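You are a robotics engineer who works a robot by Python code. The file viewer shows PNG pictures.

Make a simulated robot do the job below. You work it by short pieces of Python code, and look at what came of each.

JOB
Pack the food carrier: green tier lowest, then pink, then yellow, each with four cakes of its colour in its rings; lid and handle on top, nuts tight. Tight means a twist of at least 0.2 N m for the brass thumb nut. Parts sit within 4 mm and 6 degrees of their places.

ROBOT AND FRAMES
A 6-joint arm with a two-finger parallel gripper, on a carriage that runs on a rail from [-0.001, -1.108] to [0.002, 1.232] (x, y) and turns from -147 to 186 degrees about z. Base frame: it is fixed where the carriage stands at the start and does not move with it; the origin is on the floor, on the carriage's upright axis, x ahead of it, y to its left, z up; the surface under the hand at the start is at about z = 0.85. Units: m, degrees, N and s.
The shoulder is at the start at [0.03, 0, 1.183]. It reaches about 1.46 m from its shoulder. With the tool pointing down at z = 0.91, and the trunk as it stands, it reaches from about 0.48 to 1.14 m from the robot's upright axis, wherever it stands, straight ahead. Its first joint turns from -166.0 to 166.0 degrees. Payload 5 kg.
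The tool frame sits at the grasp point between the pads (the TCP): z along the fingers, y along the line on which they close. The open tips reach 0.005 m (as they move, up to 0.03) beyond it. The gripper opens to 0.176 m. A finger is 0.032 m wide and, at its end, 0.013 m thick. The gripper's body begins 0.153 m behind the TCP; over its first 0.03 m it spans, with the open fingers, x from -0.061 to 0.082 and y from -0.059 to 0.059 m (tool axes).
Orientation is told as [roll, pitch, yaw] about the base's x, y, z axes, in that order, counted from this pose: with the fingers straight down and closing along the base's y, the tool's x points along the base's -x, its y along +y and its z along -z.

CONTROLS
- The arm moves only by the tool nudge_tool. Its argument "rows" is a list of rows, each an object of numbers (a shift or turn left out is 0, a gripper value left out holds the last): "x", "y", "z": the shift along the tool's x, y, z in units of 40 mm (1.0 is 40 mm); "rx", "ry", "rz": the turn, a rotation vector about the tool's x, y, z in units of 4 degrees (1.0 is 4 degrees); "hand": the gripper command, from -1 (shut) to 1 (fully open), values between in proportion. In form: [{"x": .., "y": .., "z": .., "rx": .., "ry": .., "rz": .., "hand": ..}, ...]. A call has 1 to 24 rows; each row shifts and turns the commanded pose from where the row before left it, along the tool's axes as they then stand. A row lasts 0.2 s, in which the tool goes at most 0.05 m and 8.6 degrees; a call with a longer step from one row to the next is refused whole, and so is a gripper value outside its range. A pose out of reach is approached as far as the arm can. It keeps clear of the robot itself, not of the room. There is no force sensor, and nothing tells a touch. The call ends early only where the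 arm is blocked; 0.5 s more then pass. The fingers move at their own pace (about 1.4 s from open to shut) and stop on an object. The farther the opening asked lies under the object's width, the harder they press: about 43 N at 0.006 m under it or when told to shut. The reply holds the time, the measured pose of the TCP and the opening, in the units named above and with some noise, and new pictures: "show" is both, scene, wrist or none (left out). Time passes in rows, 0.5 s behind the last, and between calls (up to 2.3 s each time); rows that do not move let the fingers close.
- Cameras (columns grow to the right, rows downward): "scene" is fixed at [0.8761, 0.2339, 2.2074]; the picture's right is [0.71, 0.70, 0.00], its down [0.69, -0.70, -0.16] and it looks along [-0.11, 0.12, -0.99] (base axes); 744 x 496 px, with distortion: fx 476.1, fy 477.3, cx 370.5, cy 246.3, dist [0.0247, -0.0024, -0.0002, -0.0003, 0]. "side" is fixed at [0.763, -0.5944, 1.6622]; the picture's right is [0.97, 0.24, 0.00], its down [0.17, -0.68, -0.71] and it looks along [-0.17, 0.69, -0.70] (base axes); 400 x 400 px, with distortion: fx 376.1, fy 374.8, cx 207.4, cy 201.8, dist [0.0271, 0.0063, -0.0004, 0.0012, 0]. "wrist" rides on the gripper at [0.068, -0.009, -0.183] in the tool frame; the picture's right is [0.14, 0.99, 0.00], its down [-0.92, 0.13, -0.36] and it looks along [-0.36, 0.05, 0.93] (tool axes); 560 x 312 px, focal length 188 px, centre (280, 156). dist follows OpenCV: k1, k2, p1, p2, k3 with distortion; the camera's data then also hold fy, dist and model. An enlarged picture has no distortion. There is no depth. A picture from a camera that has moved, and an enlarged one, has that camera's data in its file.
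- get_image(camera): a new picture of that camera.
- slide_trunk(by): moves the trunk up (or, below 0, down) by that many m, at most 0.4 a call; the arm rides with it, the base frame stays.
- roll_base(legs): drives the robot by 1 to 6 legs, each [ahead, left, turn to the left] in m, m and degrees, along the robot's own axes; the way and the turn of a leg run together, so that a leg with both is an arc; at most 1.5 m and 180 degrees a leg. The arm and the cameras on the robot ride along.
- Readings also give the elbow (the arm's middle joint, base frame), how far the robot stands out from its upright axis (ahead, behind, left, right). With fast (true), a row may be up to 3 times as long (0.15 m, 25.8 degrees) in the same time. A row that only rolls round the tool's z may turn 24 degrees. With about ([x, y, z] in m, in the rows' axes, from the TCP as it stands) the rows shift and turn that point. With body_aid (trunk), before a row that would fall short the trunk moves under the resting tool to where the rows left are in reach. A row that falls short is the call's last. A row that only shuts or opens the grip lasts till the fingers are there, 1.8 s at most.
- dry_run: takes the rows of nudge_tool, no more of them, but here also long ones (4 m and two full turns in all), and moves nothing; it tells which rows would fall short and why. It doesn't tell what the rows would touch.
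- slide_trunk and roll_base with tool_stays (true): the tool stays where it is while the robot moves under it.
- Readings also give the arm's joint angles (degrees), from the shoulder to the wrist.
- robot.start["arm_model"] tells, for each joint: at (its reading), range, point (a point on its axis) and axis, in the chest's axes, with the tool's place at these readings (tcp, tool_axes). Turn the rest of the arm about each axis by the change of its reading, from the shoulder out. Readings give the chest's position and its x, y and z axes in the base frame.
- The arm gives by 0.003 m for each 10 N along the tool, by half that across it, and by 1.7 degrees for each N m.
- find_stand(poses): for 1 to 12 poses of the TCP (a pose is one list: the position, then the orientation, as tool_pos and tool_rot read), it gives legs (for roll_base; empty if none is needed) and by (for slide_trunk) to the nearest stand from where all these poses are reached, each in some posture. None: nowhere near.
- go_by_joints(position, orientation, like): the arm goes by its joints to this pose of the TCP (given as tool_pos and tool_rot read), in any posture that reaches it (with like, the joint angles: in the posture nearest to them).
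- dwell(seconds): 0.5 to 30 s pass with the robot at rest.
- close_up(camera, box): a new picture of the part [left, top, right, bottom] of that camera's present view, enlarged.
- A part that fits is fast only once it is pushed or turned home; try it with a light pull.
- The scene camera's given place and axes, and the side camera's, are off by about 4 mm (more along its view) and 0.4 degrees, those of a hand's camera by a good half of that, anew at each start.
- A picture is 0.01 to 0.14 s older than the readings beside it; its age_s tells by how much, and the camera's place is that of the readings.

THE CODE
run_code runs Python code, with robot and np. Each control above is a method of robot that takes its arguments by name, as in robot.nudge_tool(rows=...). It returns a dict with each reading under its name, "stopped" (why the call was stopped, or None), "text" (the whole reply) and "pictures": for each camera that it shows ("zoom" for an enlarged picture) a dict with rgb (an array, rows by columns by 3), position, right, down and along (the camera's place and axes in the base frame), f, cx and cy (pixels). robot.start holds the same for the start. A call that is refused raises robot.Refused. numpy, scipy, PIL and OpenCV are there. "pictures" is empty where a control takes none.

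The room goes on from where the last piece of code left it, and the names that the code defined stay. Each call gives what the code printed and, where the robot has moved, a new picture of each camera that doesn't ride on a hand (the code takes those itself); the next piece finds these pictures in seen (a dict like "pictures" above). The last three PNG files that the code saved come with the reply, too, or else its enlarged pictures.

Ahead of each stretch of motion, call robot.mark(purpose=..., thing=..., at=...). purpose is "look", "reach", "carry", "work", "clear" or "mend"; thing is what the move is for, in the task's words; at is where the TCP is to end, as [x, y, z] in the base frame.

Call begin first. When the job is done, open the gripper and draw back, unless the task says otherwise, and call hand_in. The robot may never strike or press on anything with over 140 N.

Request:
begin()

```text
The code runs in /workdir/runs/start0.
clock: 0.0
tool_pos: [0.6259, -0.0781, 1.1955]
tool_rot: [0.0, -0.1, 0.0]
opening: 0.1757
joint angles: [7.4, 15.2, 0.0, 115.1, 0.0, 49.7, -7.4]
elbow: [0.2431, -0.0278, 1.7986]
trunk travel left (down, up): [-0.15, 0.2]
robot x, y, heading: [0.004, -0.0049, 0.3]
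stands out: [0.688, 0.247, 1.462, 1.338]
chest position: [0.0012, 0.0003, 1.1835]
chest axes: [[1.0, 0.0, 0.0], [0.0, 1.0, 0.0], [0.0, 0.0, 1.0]]
at 0 s; pictures: scene, side
```

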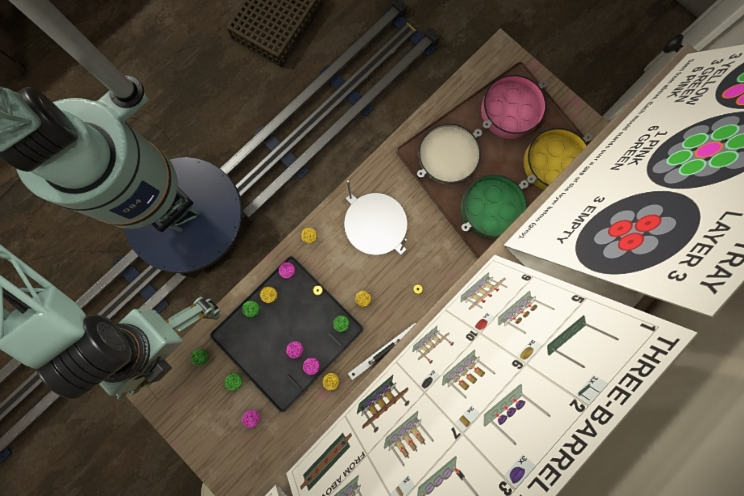

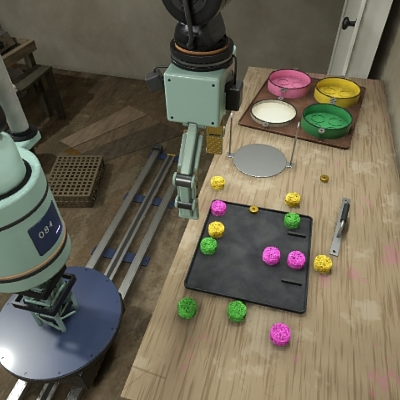

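```python
import json
from PIL import Image
print(robot.start.keys())
print(robot.start['text'])
print(robot.start['arm_model'])
for k,v in robot.start['pictures'].items():
    print(k,{a:b for a,b in v.items() if a!='rgb'})
def save(p,name,scale=1):
    im=Image.fromarray(np.asarray(p['rgb']).astype('uint8'))
    if scale!=1: im=im.resize((int(im.width*scale),int(im.height*scale)),Image.LANCZOS)
    im.save(name)
r=robot.close_up(camera='scene',box=[390,50,600,260]); print(r['text'])
print({a:b for a,b in r['pictures']['zoom'].items() if a!='rgb'}, r['pictures']['zoom']['rgb'].shape)
save(r['pictures']['zoom'],'a.png')
r=robot.close_up(camera='scene',box=[290,160,450,320]); save(r['pictures']['zoom'],'b.png')
r=robot.close_up(camera='scene',box=[180,220,430,440]); save(r['pictures']['zoom'],'c.png')
```

```text
dict_keys(['stopped', 'text', 'clock', 'tool_pos', 'tool_rot', 'opening', 'joint angles', 'elbow', 'trunk travel left (down, up)', 'robot x, y, heading', 'stands out', 'chest position', 'chest axes', 'pictures', 'arm_model'])
clock: 0.0
tool_pos: [0.6259, -0.0781, 1.1955]
tool_rot: [0.0, -0.1, 0.0]
opening: 0.1757
joint angles: [7.4, 15.2, 0.0, 115.1, 0.0, 49.7, -7.4]
elbow: [0.2431, -0.0278, 1.7986]
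trunk travel left (down, up): [-0.15, 0.2]
robot x, y, heading: [0.004, -0.0049, 0.3]
stands out: [0.688, 0.247, 1.462, 1.338]
chest position: [0.0012, 0.0003, 1.1835]
chest axes: [[1.0, 0.0, 0.0], [0.0, 1.0, 0.0], [0.0, 0.0, 1.0]]
{'at': [7.42, 15.19, 0.0, 115.12, -0.01, 49.7, -7.41], 'range': [[-164.0, 164.0], [-84.0, 118.0], [0.0, 0.0], [2.0, 147.0], [-164.0, 164.0], [-115.0, 115.0], [-172.0, 172.0]], 'point': [[0.03, 0.0, -0.178], [0.03, 0.0, 0.0], [0.0806, -0.0066, 0.1881], [0.2418, -0.0276, 0.6151], [0.3845, -0.0462, 0.5521], [0.6264, -0.0777, 0.3452], [0.6264, -0.0777, 0.2752]], 'axis': [[0.0, 0.0, -1.0], [0.1291, 0.9916, 0.0], [0.0, 0.0, 0.0], [0.1291, 0.9916, 0.0], [0.7563, -0.0985, -0.6468], [0.1291, 0.9916, -0.0001], [0.0, -0.0001, -1.0]], 'slides': [False, False, False, False, False, False, False], 'tcp': [0.6264, -0.0777, 0.0122], 'tool_axes': [[-1.0, 0.0, 0.0], [0.0, 1.0, -0.0001], [0.0, -0.0001, -1.0]]}
scene {'position': array([0.8761, 0.2339, 2.2074]), 'right': array([0.7127, 0.7015, 0.    ]), 'down': array([ 0.6922, -0.7032, -0.1623]), 'along': array([-0.1139,  0.1157, -0.9867]), 'f': 476.1, 'cx': 370.5, 'cy': 246.3, 'fy': 477.3, 'dist': array([ 0.0247, -0.0024, -0.0002, -0.0003,  0.    ]), 'model': 'radial', 'age_s': 0.041}
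wrist {'position': array([ 0.5585, -0.0868,  1.379 ]), 'right': array([-1.362e-01,  9.907e-01,  3.000e-04]), 'down': array([0.9232, 0.1268, 0.3628]), 'along': array([ 0.3594,  0.0497, -0.9319]), 'f': 187.7, 'cx': 280.0, 'cy': 156.0, 'age_s': 0.036}
side {'position': array([ 0.763 , -0.5944,  1.6622]), 'right': array([0.9701, 0.2427, 0.    ]), 'down': array([ 0.1705, -0.6813, -0.7119]), 'along': array([-0.1728,  0.6906, -0.7023]), 'f': 376.1, 'cx': 207.4, 'cy': 201.8, 'fy': 374.8, 'dist': array([ 0.0271,  0.0063, -0.0004,  0.0012,  0.    ]), 'model': 'radial', 'age_s': 0.031}
2.40 times; it has an f, cx and cy of its own
{'position': array([0.8761, 0.2339, 2.2074]), 'right': array([0.7127, 0.7015, 0.    ]), 'down': array([ 0.6922, -0.7032, -0.1623]), 'along': array([-0.1139,  0.1157, -0.9867]), 'f': 1141.7, 'cx': 74.9, 'cy': 467.5, 'age_s': 0.041} (500, 744, 3)
at 0 s; pictures: a.png, b.png, c.png
```

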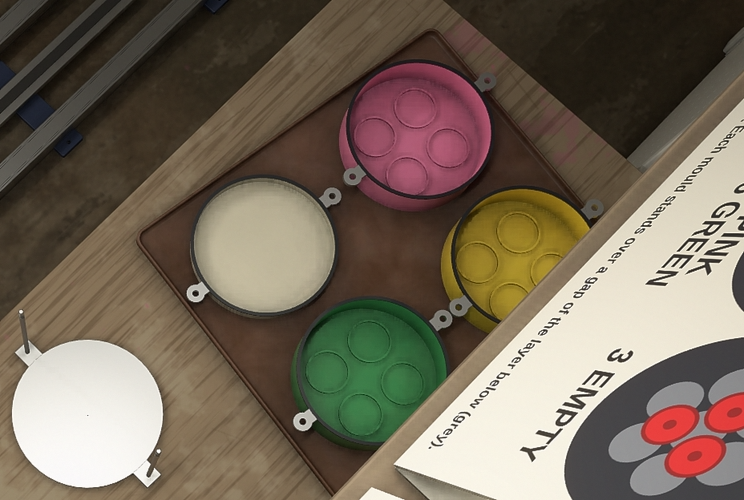

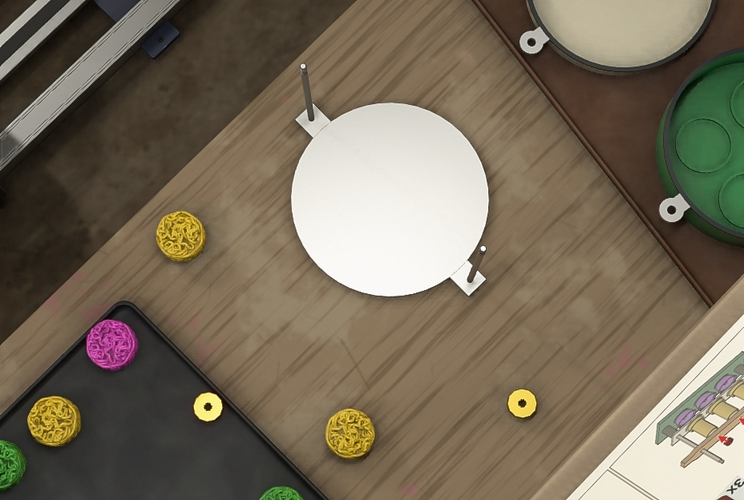

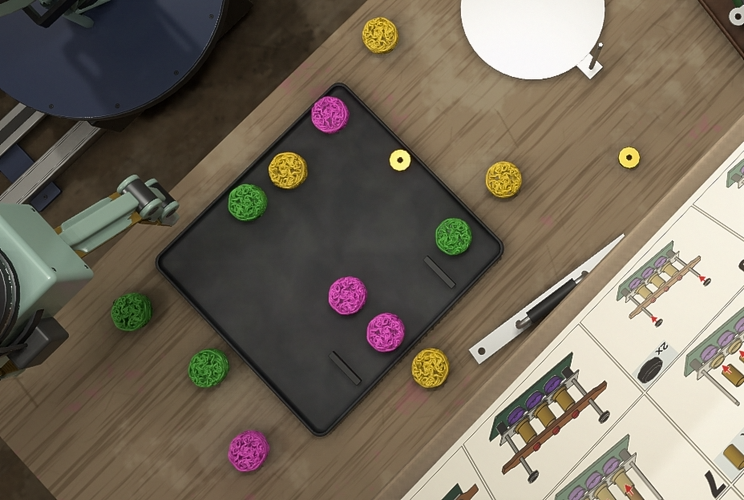

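```python
r=robot.close_up(camera='side',box=[230,55,370,160]); save(r['pictures']['zoom'],'a.png');print(r['text'],r['pictures']['zoom']['rgb'].shape)
r=robot.close_up(camera='side',box=[205,100,315,200]); save(r['pictures']['zoom'],'b.png')
r=robot.close_up(camera='side',box=[270,165,370,285]); save(r['pictures']['zoom'],'c.png')
```

```text
2.88 times; it has an f, cx and cy of its own (400, 400, 3)
at 0 s; pictures: a.png, b.png, c.png
```

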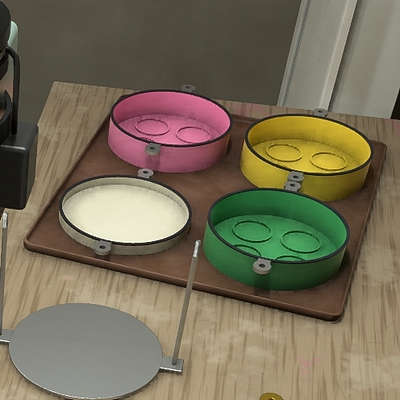

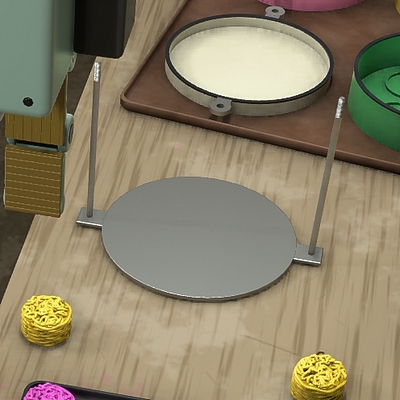

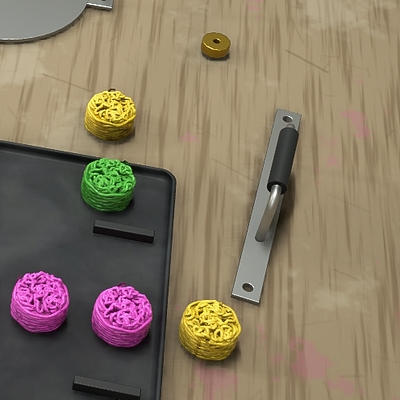

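```python
r=robot.get_image(camera='wrist'); save(r['pictures']['wrist'],'a.png',2)
r=robot.close_up(camera='scene',box=[335,310,435,390]); save(r['pictures']['zoom'],'b.png')
r=robot.close_up(camera='side',box=[160,170,360,370]); save(r['pictures']['zoom'],'c.png')
```

```text
at 0 s; pictures: a.png, b.png, c.png
```

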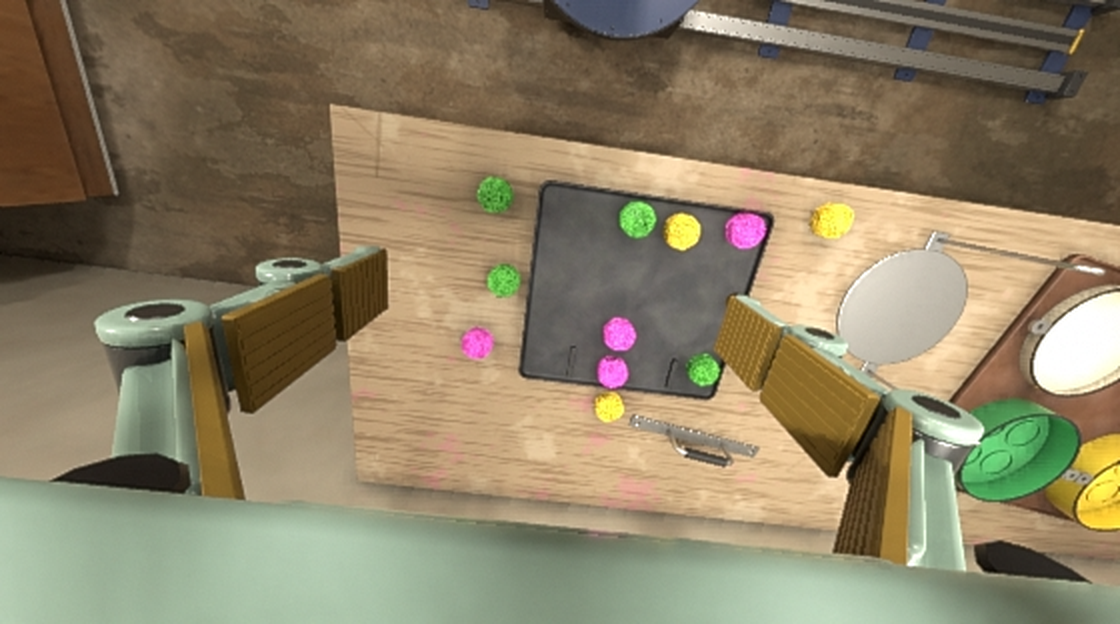

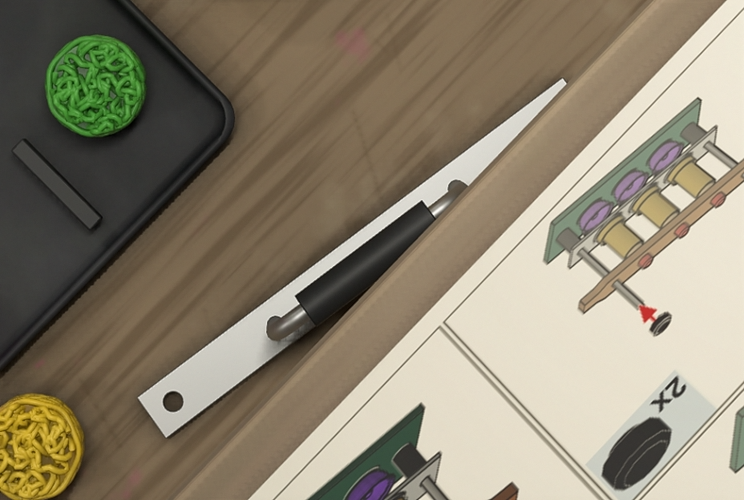

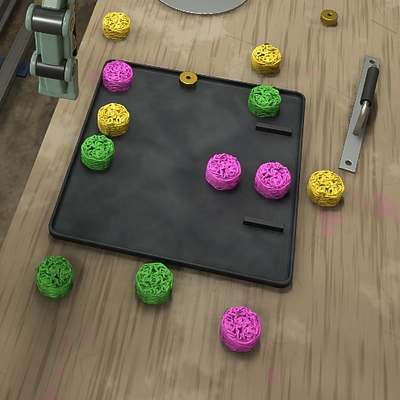

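```python
import cv2
from scipy.spatial.transform import Rotation as Rot
def ray(p,u,v):
    fx=p['f']; fy=p.get('fy',fx)
    if 'dist' in p and p['dist'] is not None:
        K=np.array([[fx,0,p['cx']],[0,fy,p['cy']],[0,0,1.]])
        xy=cv2.undistortPoints(np.array([[[u,v]]],float),K,np.array(p['dist'],float))[0,0]
    else: xy=((u-p['cx'])/fx,(v-p['cy'])/fy)
    d=np.array(p['right'])*xy[0]+np.array(p['down'])*xy[1]+np.array(p['along'])
    return np.array(p['position'],float),d/np.linalg.norm(d)
def onz(p,u,v,z):
    o,d=ray(p,u,v); return o+d*(z-o[2])/d[2]
def proj(p,X):
    X=np.atleast_2d(np.array(X,float))-np.array(p['position'])
    x=X@np.array(p['right']);y=X@np.array(p['down']);z=X@np.array(p['along'])
    x=x/z;y=y/z
    if 'dist' in p and p['dist'] is not None:
        k1,k2,p1,p2,k3=p['dist'];r2=x*x+y*y;g=1+k1*r2+k2*r2*r2+k3*r2**3
        x,y=x*g+2*p1*x*y+p2*(r2+2*x*x),y*g+p1*(r2+2*y*y)+2*p2*x*y
    return np.stack([p['cx']+p['f']*x,p['cy']+p.get('fy',p['f'])*y],1)
def tri(*obs):
    A=np.zeros((3,3));b=np.zeros(3);rs=[]
    for p,u,v in obs:
        o,d=ray(p,u,v);M=np.eye(3)-np.outer(d,d);A+=M;b+=M@o;rs.append((o,M))
    X=np.linalg.solve(A,b)
    return X,[round(float(np.linalg.norm(M@(X-o)))*1000,1) for o,M in rs]
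def zoom(cam,box):
    return robot.close_up(camera=cam,box=[float(b) for b in box])['pictures']['zoom']
def zoomat(cam,X,half):
    p=robot.start['pictures'][cam]; u,v=proj(p,X)[0]
    hw=half*(744/500 if cam=='scene' else 1)
    return zoom(cam,[u-hw,v-half,u+hw,v+half])
np.set_printoptions(precision=4,suppress=True,linewidth=160)
Z={}
Z['s_lid']=zoom('side',[240,80,307,147]); save(Z['s_lid'],'a.png',2)
Z['s_green']=zoom('side',[294,88,361,155]); save(Z['s_green'],'b.png',2)
Z['t_lid']=zoom('scene',[390,112,514,195]); save(Z['t_lid'],'c.png',1.5)
```

```text
at 0 s; pictures: a.png, b.png, c.png
```

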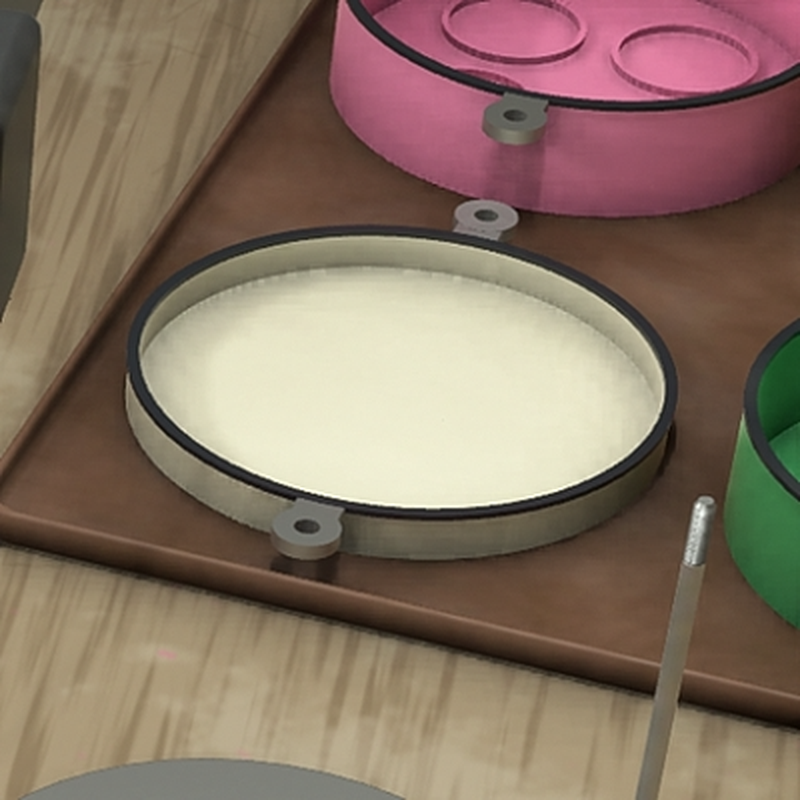

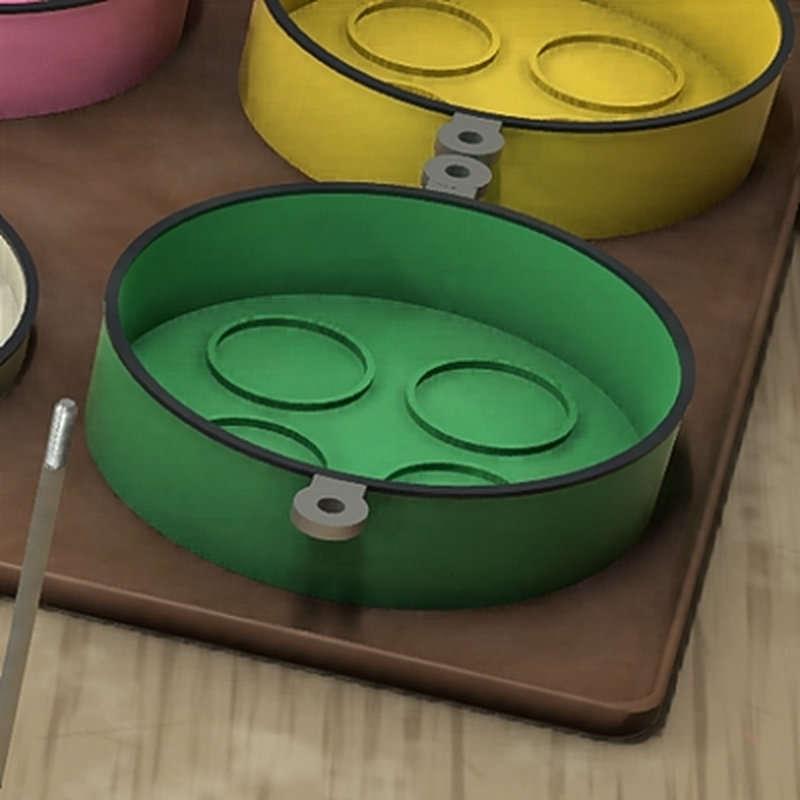

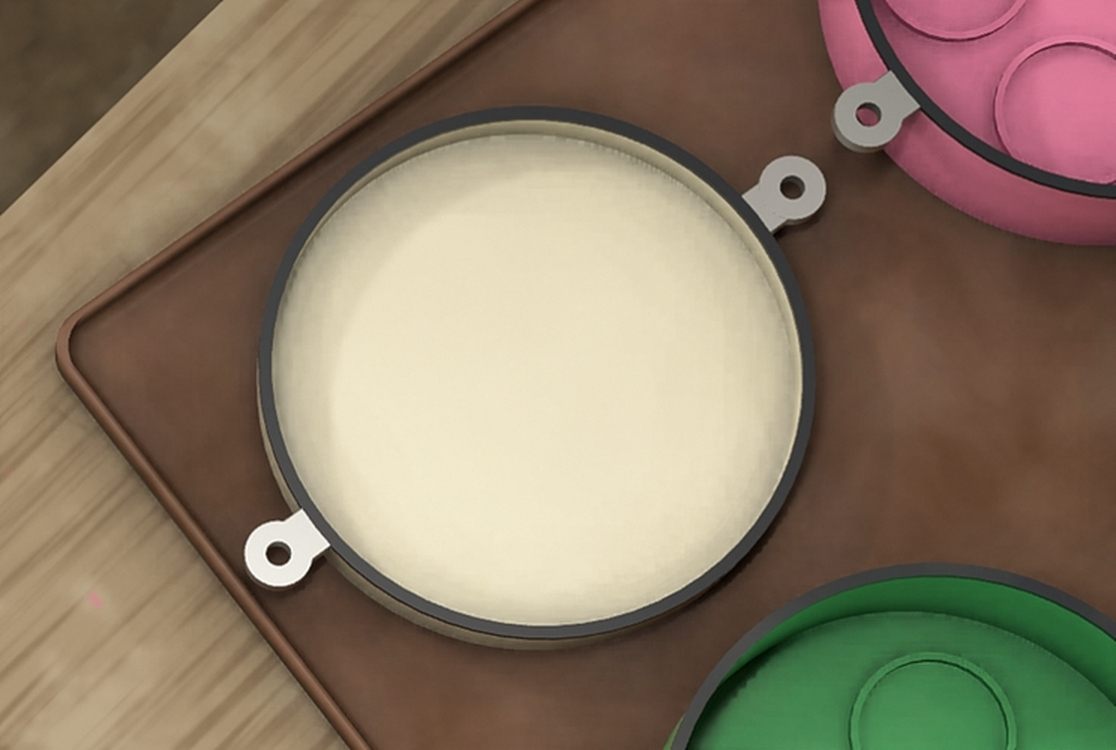

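```python
Z['t_base']=zoom('scene',[314,175,438,258]); save(Z['t_base'],'a.png',1.5)
Z['s_rodA']=zoom('side',[200,103,267,170]); save(Z['s_rodA'],'b.png',2)
Z['s_rodB']=zoom('side',[256,112,323,179]); save(Z['s_rodB'],'c.png',2)
```

```text
at 0 s; pictures: a.png, b.png, c.png
```

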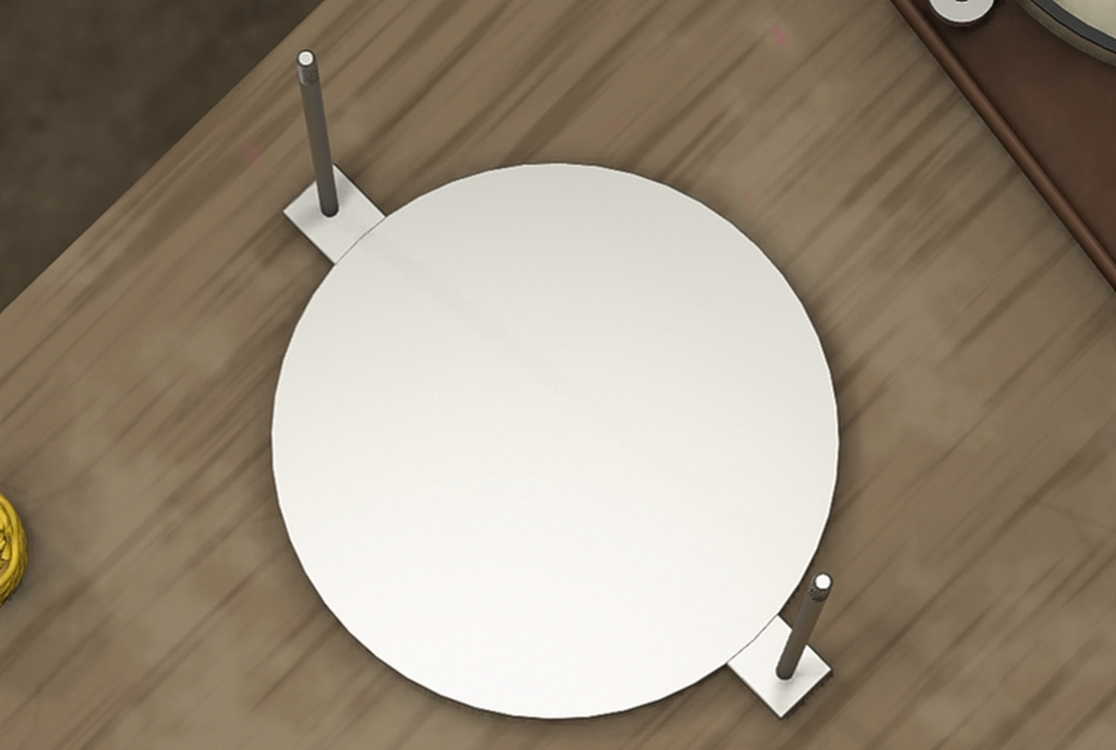

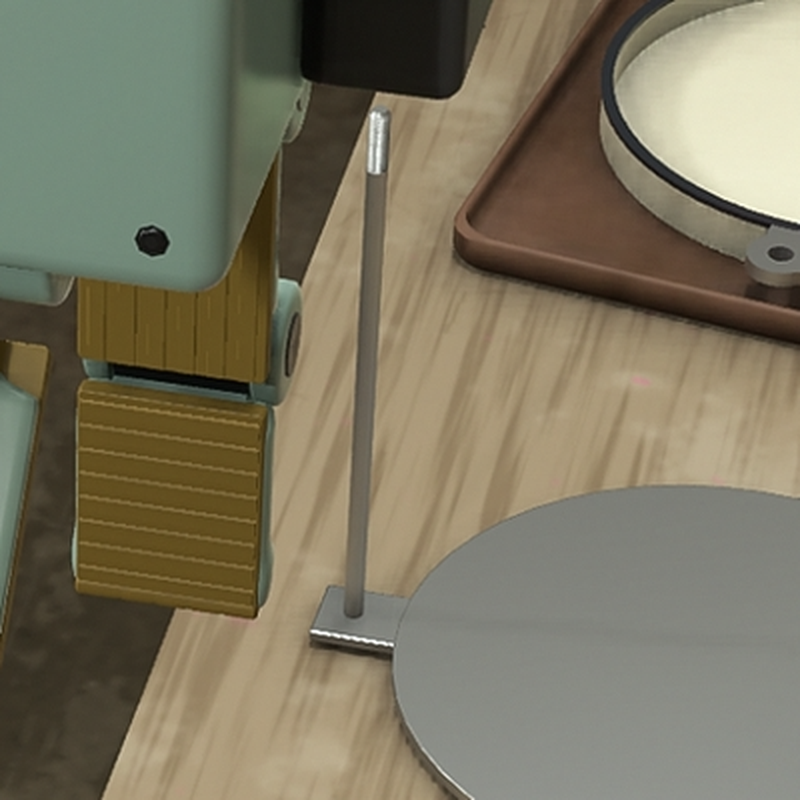

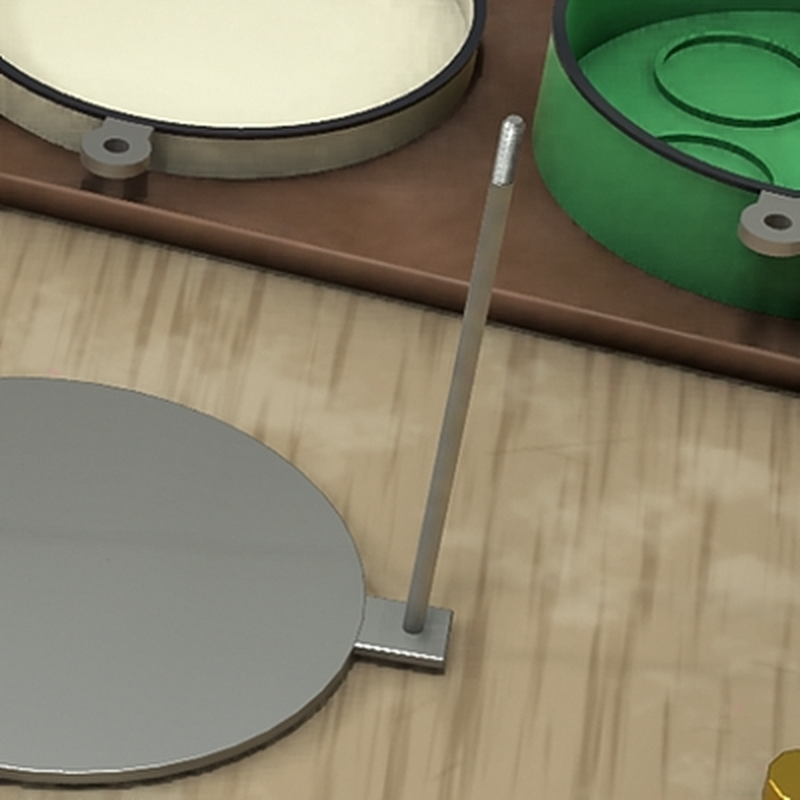

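```python
def O(k,u,v):
    s=1.5 if k.startswith('t_') else 2
    return (Z[k],u/s,v/s)
print('rodA top',tri(O('t_base',306,58),O('s_rodA',380,111)))
print('rodA foot',tri(O('t_base',329,209),O('s_rodA',354,613)))
print('rodB top',tri(O('t_base',823,581),O('s_rodB',513,120)))
print('rodB foot',tri(O('t_base',785,672),O('s_rodB',414,628)))
print('lid near',tri(O('t_lid',278,553),O('s_lid',307,526)))
print('lid far',tri(O('t_lid',792,187),O('s_lid',486,215)))
print('pink near',tri(O('t_lid',868,114),O('s_lid',515,115)))
Z['t_green']=zoom('scene',[435,165,559,248]); save(Z['t_green'],'a.png',1.5)
Z['t_pink']=zoom('scene',[452,65,576,148]); save(Z['t_pink'],'b.png',1.5)
Z['t_yel']=zoom('scene',[495,115,619,198]); save(Z['t_yel'],'c.png',1.5)
```

```text
rodA top (array([0.5799, 0.4536, 1.02  ]), [1.5, 1.5])
rodA foot (array([0.5794, 0.4539, 0.8511]), [2.0, 2.0])
rodB top (array([0.7918, 0.4475, 1.0201]), [2.0, 2.0])
rodB foot (array([0.7918, 0.448 , 0.8509]), [2.5, 2.5])
lid near (array([0.6776, 0.647 , 0.8692]), [2.2, 2.2])
lid far (array([0.7118, 0.8558, 0.8698]), [2.1, 2.1])
pink near (array([0.7157, 0.8791, 0.8962]), [2.1, 2.1])
at 0 s; pictures: a.png, b.png, c.png
```

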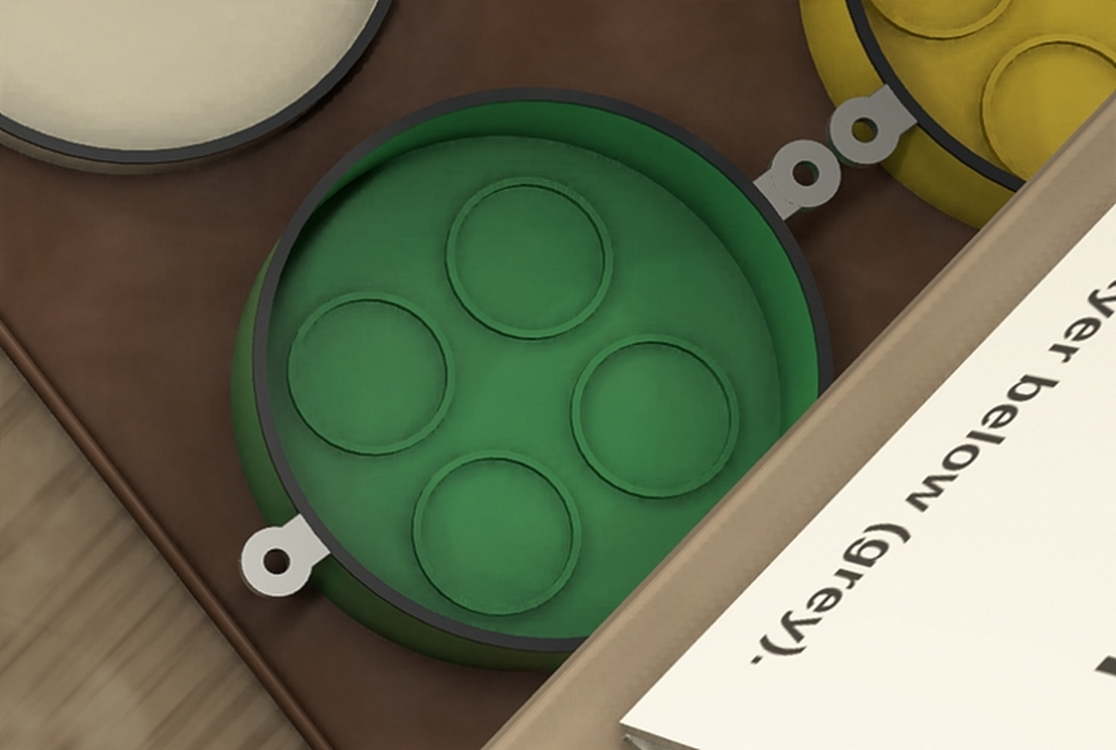

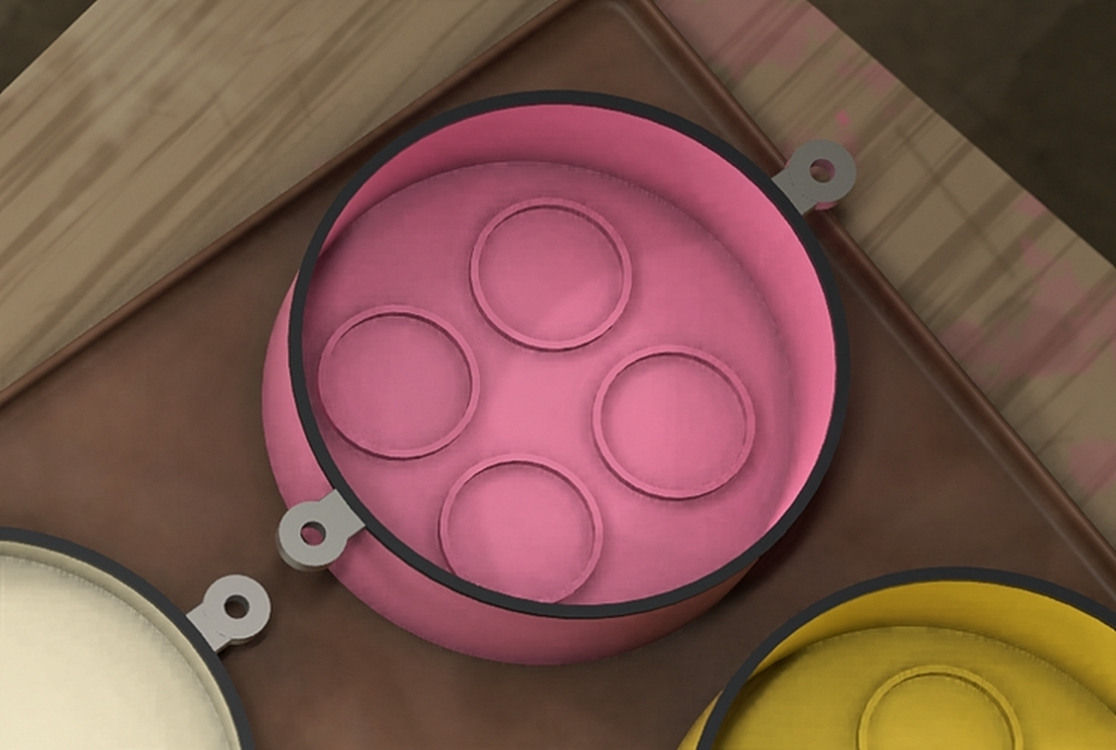

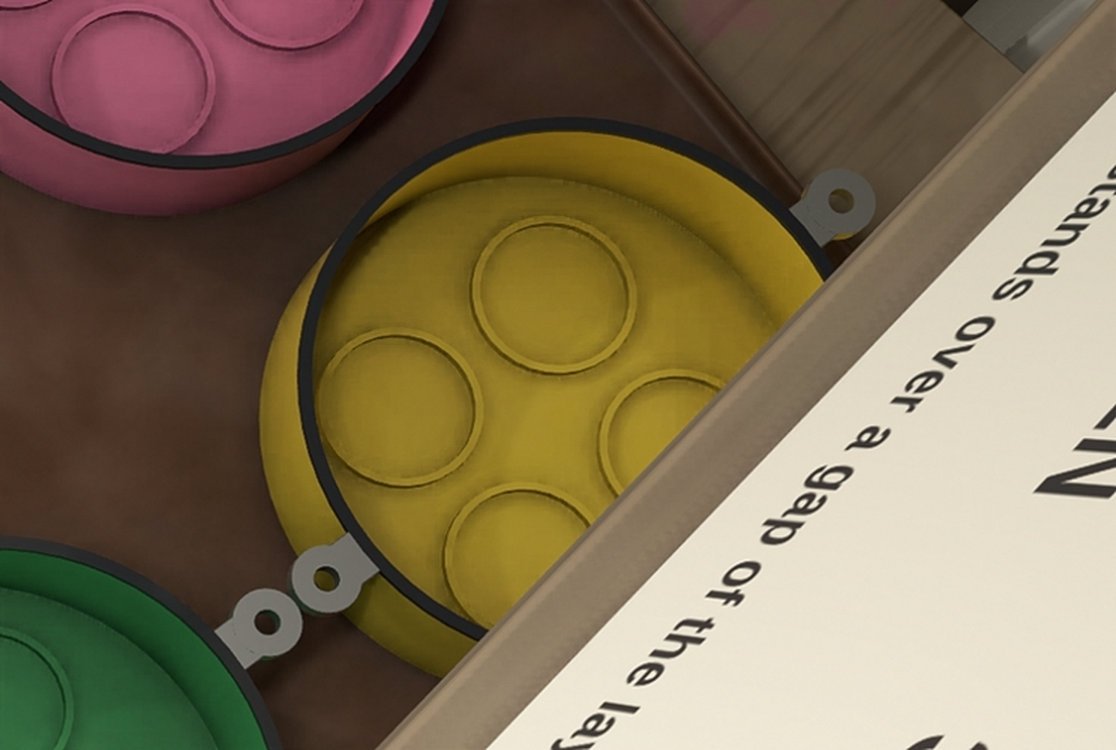

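```python
S=robot.start['pictures']['scene'];D=robot.start['pictures']['side'];W=robot.start['pictures']['wrist']
Z['shelf1']=zoom('scene',[480,0,744,180]); save(Z['shelf1'],'a.png',1.5)
Z['shelf2']=zoom('scene',[470,220,744,496]); save(Z['shelf2'],'b.png',1.5)
Z['shelf3']=zoom('side',[250,0,400,150]); save(Z['shelf3'],'c.png',2)
for uv in [(270,490),(430,310),(560,172),(660,62)]:
    print(uv,[onz(S,*uv,z) for z in (0.85,1.3,1.6,1.9)])
print('table corners',onz(W,165,52,.846),onz(W,178,241,.846),onz(S,500,29,.846),onz(D,380,80,.846),onz(D,247,67,.846))
print(onz(W,10,128,0),onz(W,120,138,0))
```

```text
(270, 490) [array([ 0.9875, -0.2585,  0.85  ]), array([ 0.9506, -0.0953,  1.3   ]), array([0.926 , 0.0135, 1.6   ]), array([0.9013, 0.1224, 1.9   ])]
(430, 310) [array([0.9669, 0.3813, 0.85  ]), array([0.9368, 0.3325, 1.3   ]), array([0.9167, 0.2999, 1.6   ]), array([0.8967, 0.2673, 1.9   ])]
(560, 172) [array([0.9627, 0.9436, 0.85  ]), array([0.934 , 0.7083, 1.3   ]), array([0.9149, 0.5515, 1.6   ]), array([0.8957, 0.3946, 1.9   ])]
(660, 62) [array([0.9501, 1.4166, 0.85  ]), array([0.9256, 1.0245, 1.3   ]), array([0.9092, 0.7631, 1.6   ]), array([0.8929, 0.5017, 1.9   ])]
table corners [ 0.5262 -0.382   0.846 ] [ 1.1496 -0.3862  0.846 ] [0.5269 1.163  0.846 ] [1.1297 1.1639 0.846 ] [0.5216 1.1567 0.846 ]
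[ 1.1423 -2.036   0.    ] [ 1.1104 -1.2376  0.    ]
at 0 s; pictures: a.png, b.png, c.png
```

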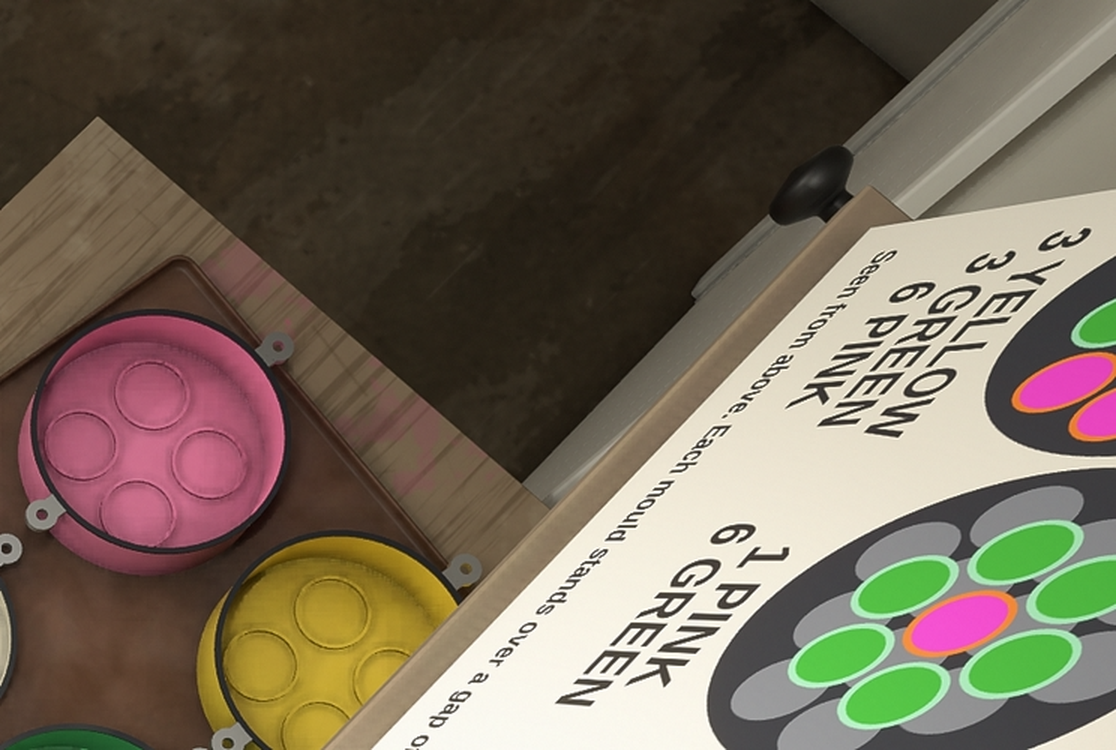

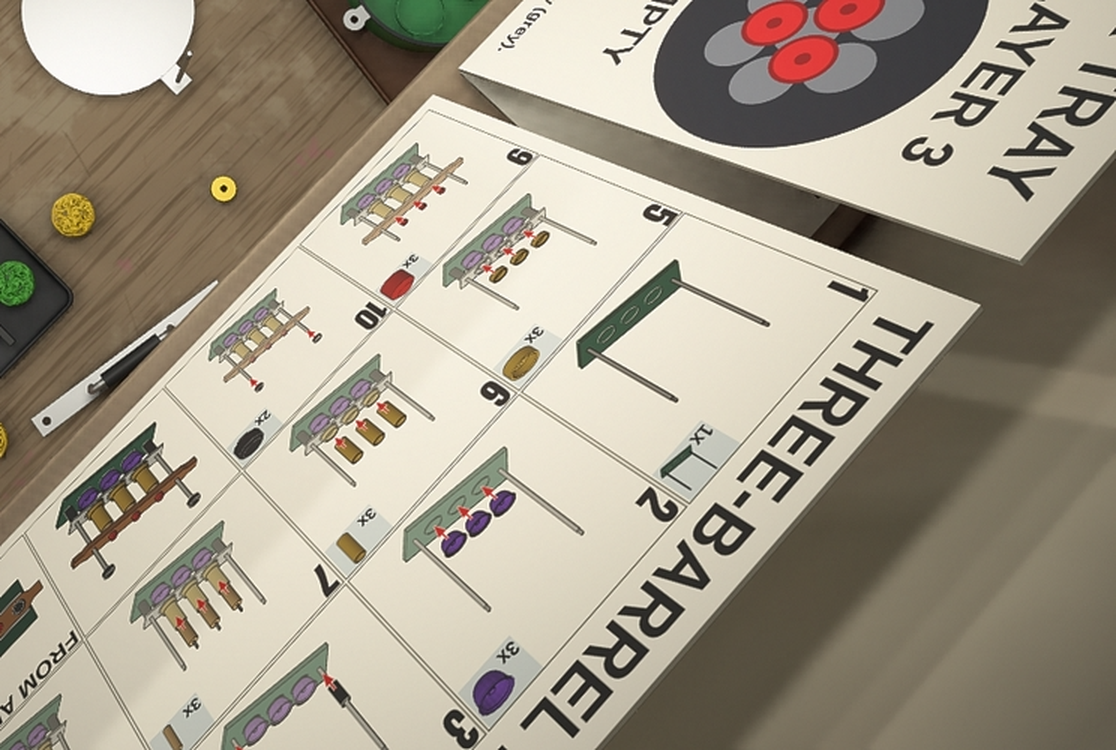

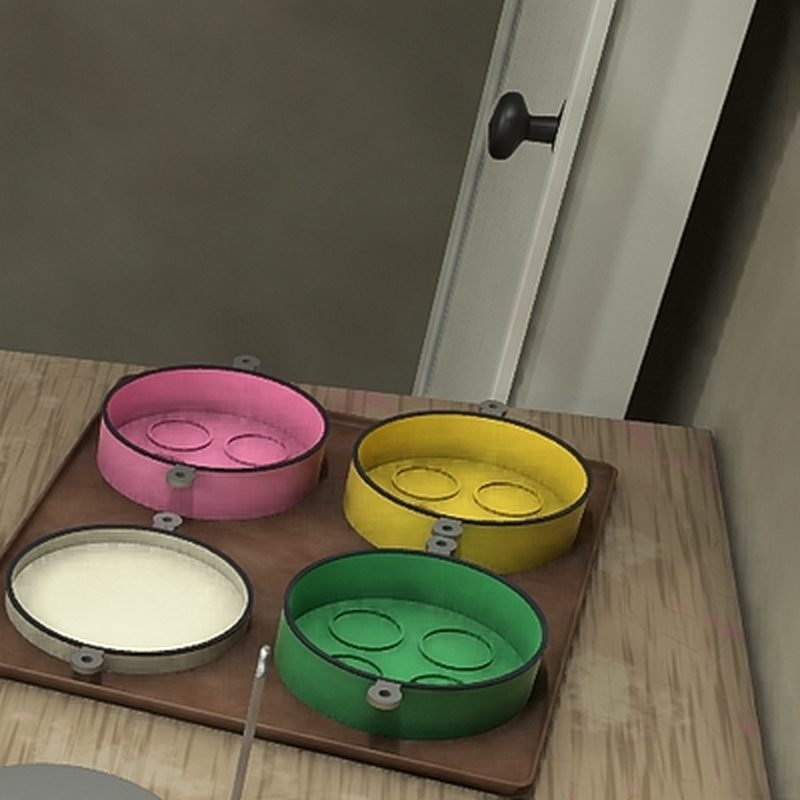

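```python
def onx(p,u,v,x):
    o,d=ray(p,u,v); return o+d*(x-o[0])/d[0]
for uv in [(820,225),(845,245),(868,215)]:
    print(uv,onx(Z['shelf2'],uv[0]/1.5,uv[1]/1.5,1.15))
for z in (1.4,1.5,1.6,1.7):
    print(z,onz(Z['shelf1'],870/1.5,185/1.5,z),onz(Z['shelf1'],915/1.5,218/1.5,z))
Z['shelf4']=zoom('scene',[590,250,714,333]); save(Z['shelf4'],'a.png',1.5)
Z['shelf5']=zoom('scene',[180,390,340,496]); save(Z['shelf5'],'b.png',1.5)
save(S,'c.png',2)
```

```text
(820, 225) [1.15   0.5527 1.4499]
(845, 245) [1.15   0.5346 1.4955]
(868, 215) [1.15   0.5576 1.492 ]
1.4 [0.9324 1.     1.4   ] [0.9563 1.0015 1.4   ]
1.5 [0.9254 0.9051 1.5   ] [0.9464 0.9064 1.5   ]
1.6 [0.9185 0.8102 1.6   ] [0.9364 0.8113 1.6   ]
1.7 [0.9115 0.7154 1.7   ] [0.9265 0.7163 1.7   ]
at 0 s; pictures: a.png, b.png, c.png
```

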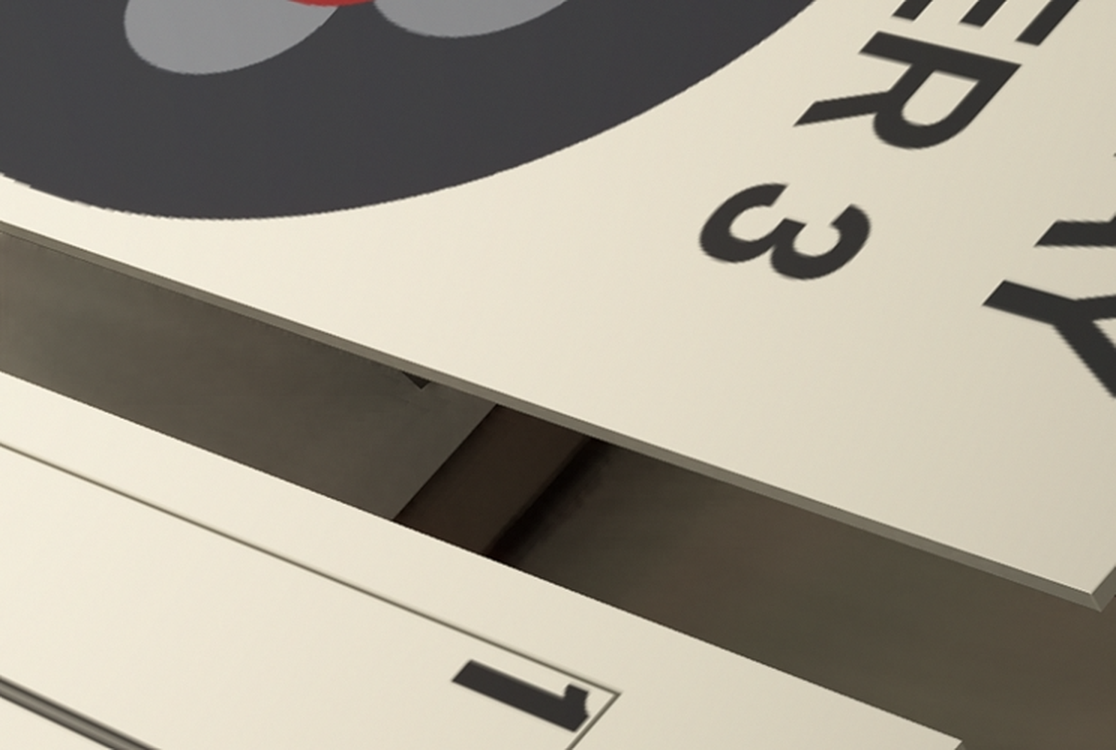

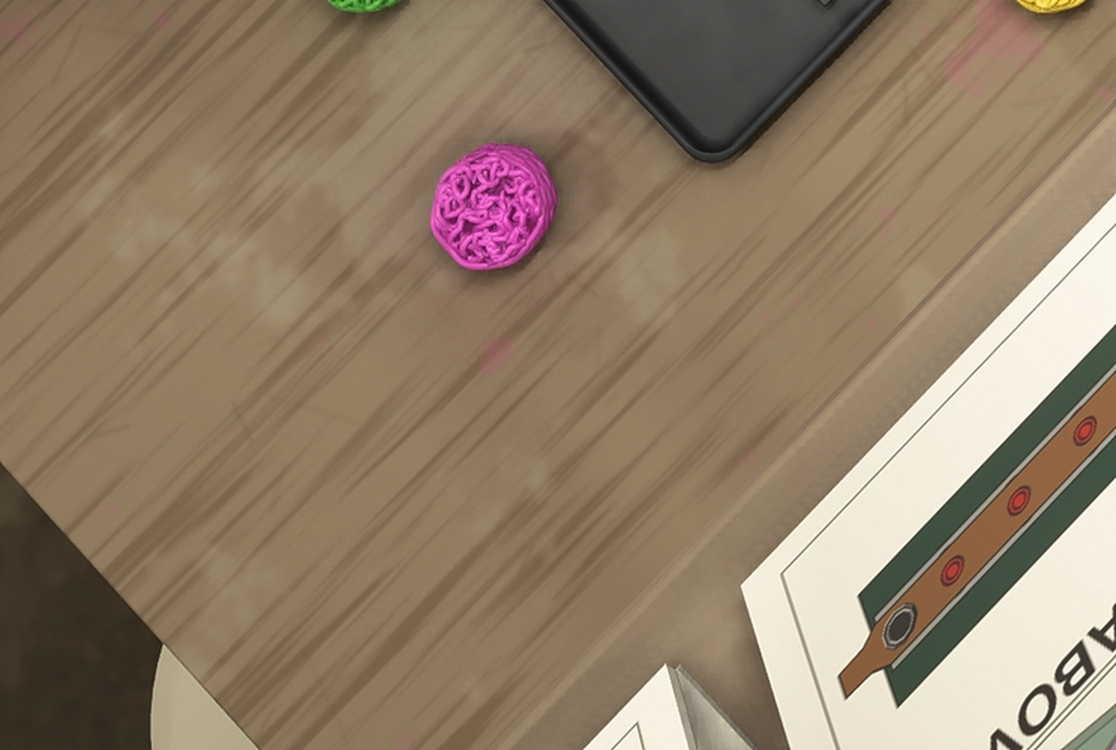

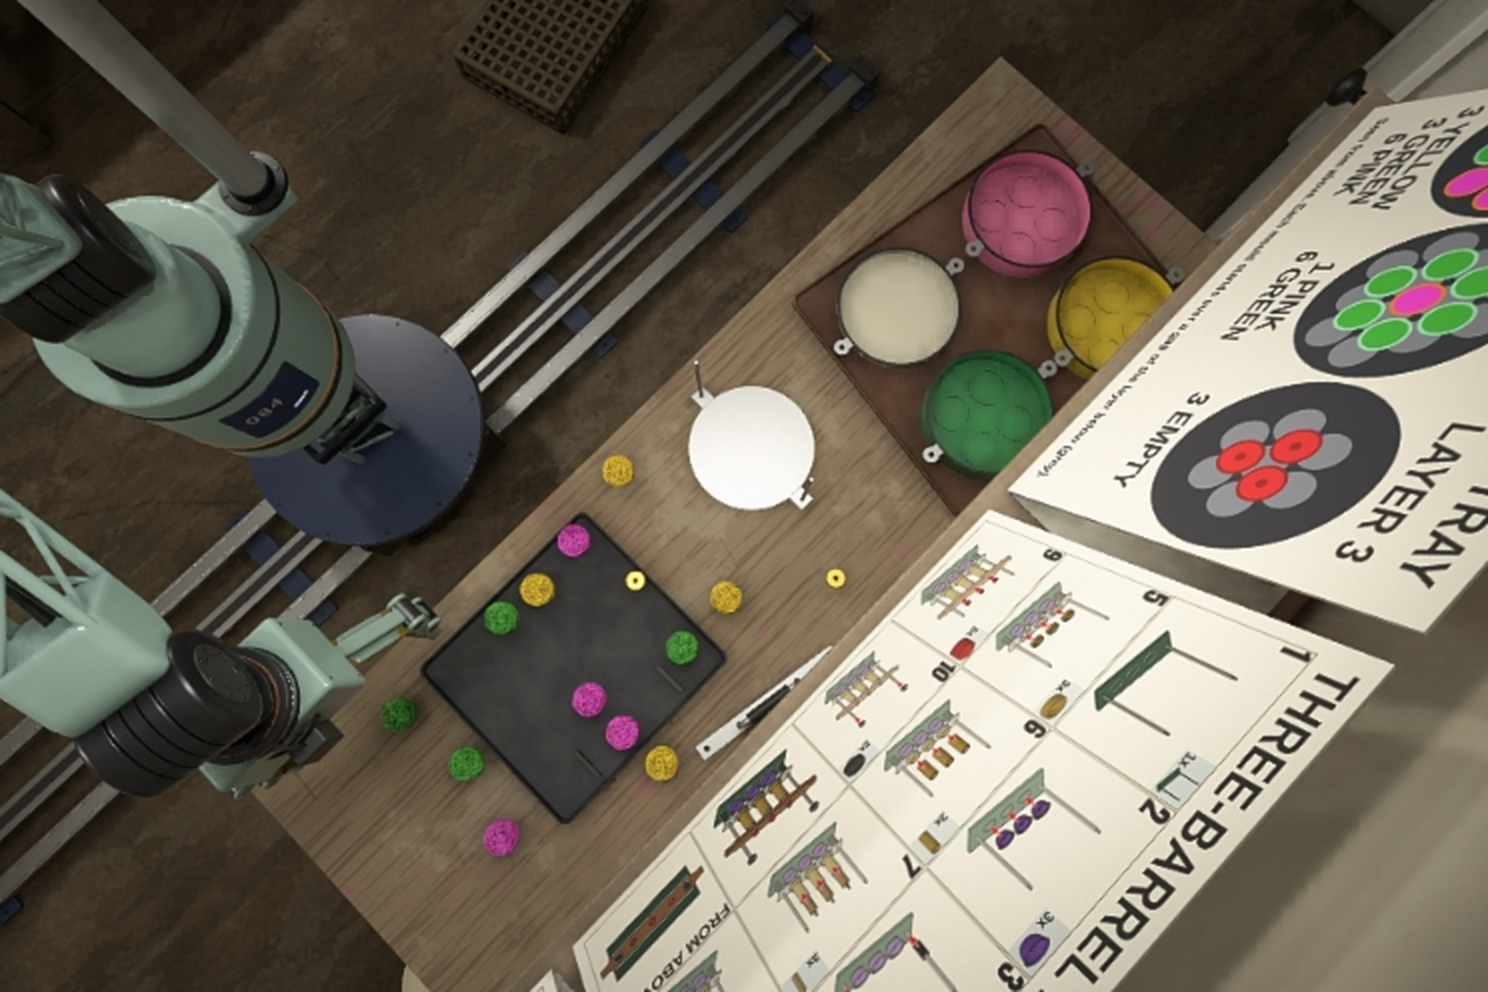

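```python
Z['g1']=zoom('side',[150,100,270,220]); save(Z['g1'],'a.png',2)
Z['g2']=zoom('scene',[90,285,230,405]); save(Z['g2'],'b.png',1.5)
Z['g3']=zoom('wrist',[330,120,530,300]); save(Z['g3'],'c.png',2);print(Z['g3']['rgb'].shape)
```

```text
(312, 560, 3)
at 0 s; pictures: a.png, b.png, c.png
```

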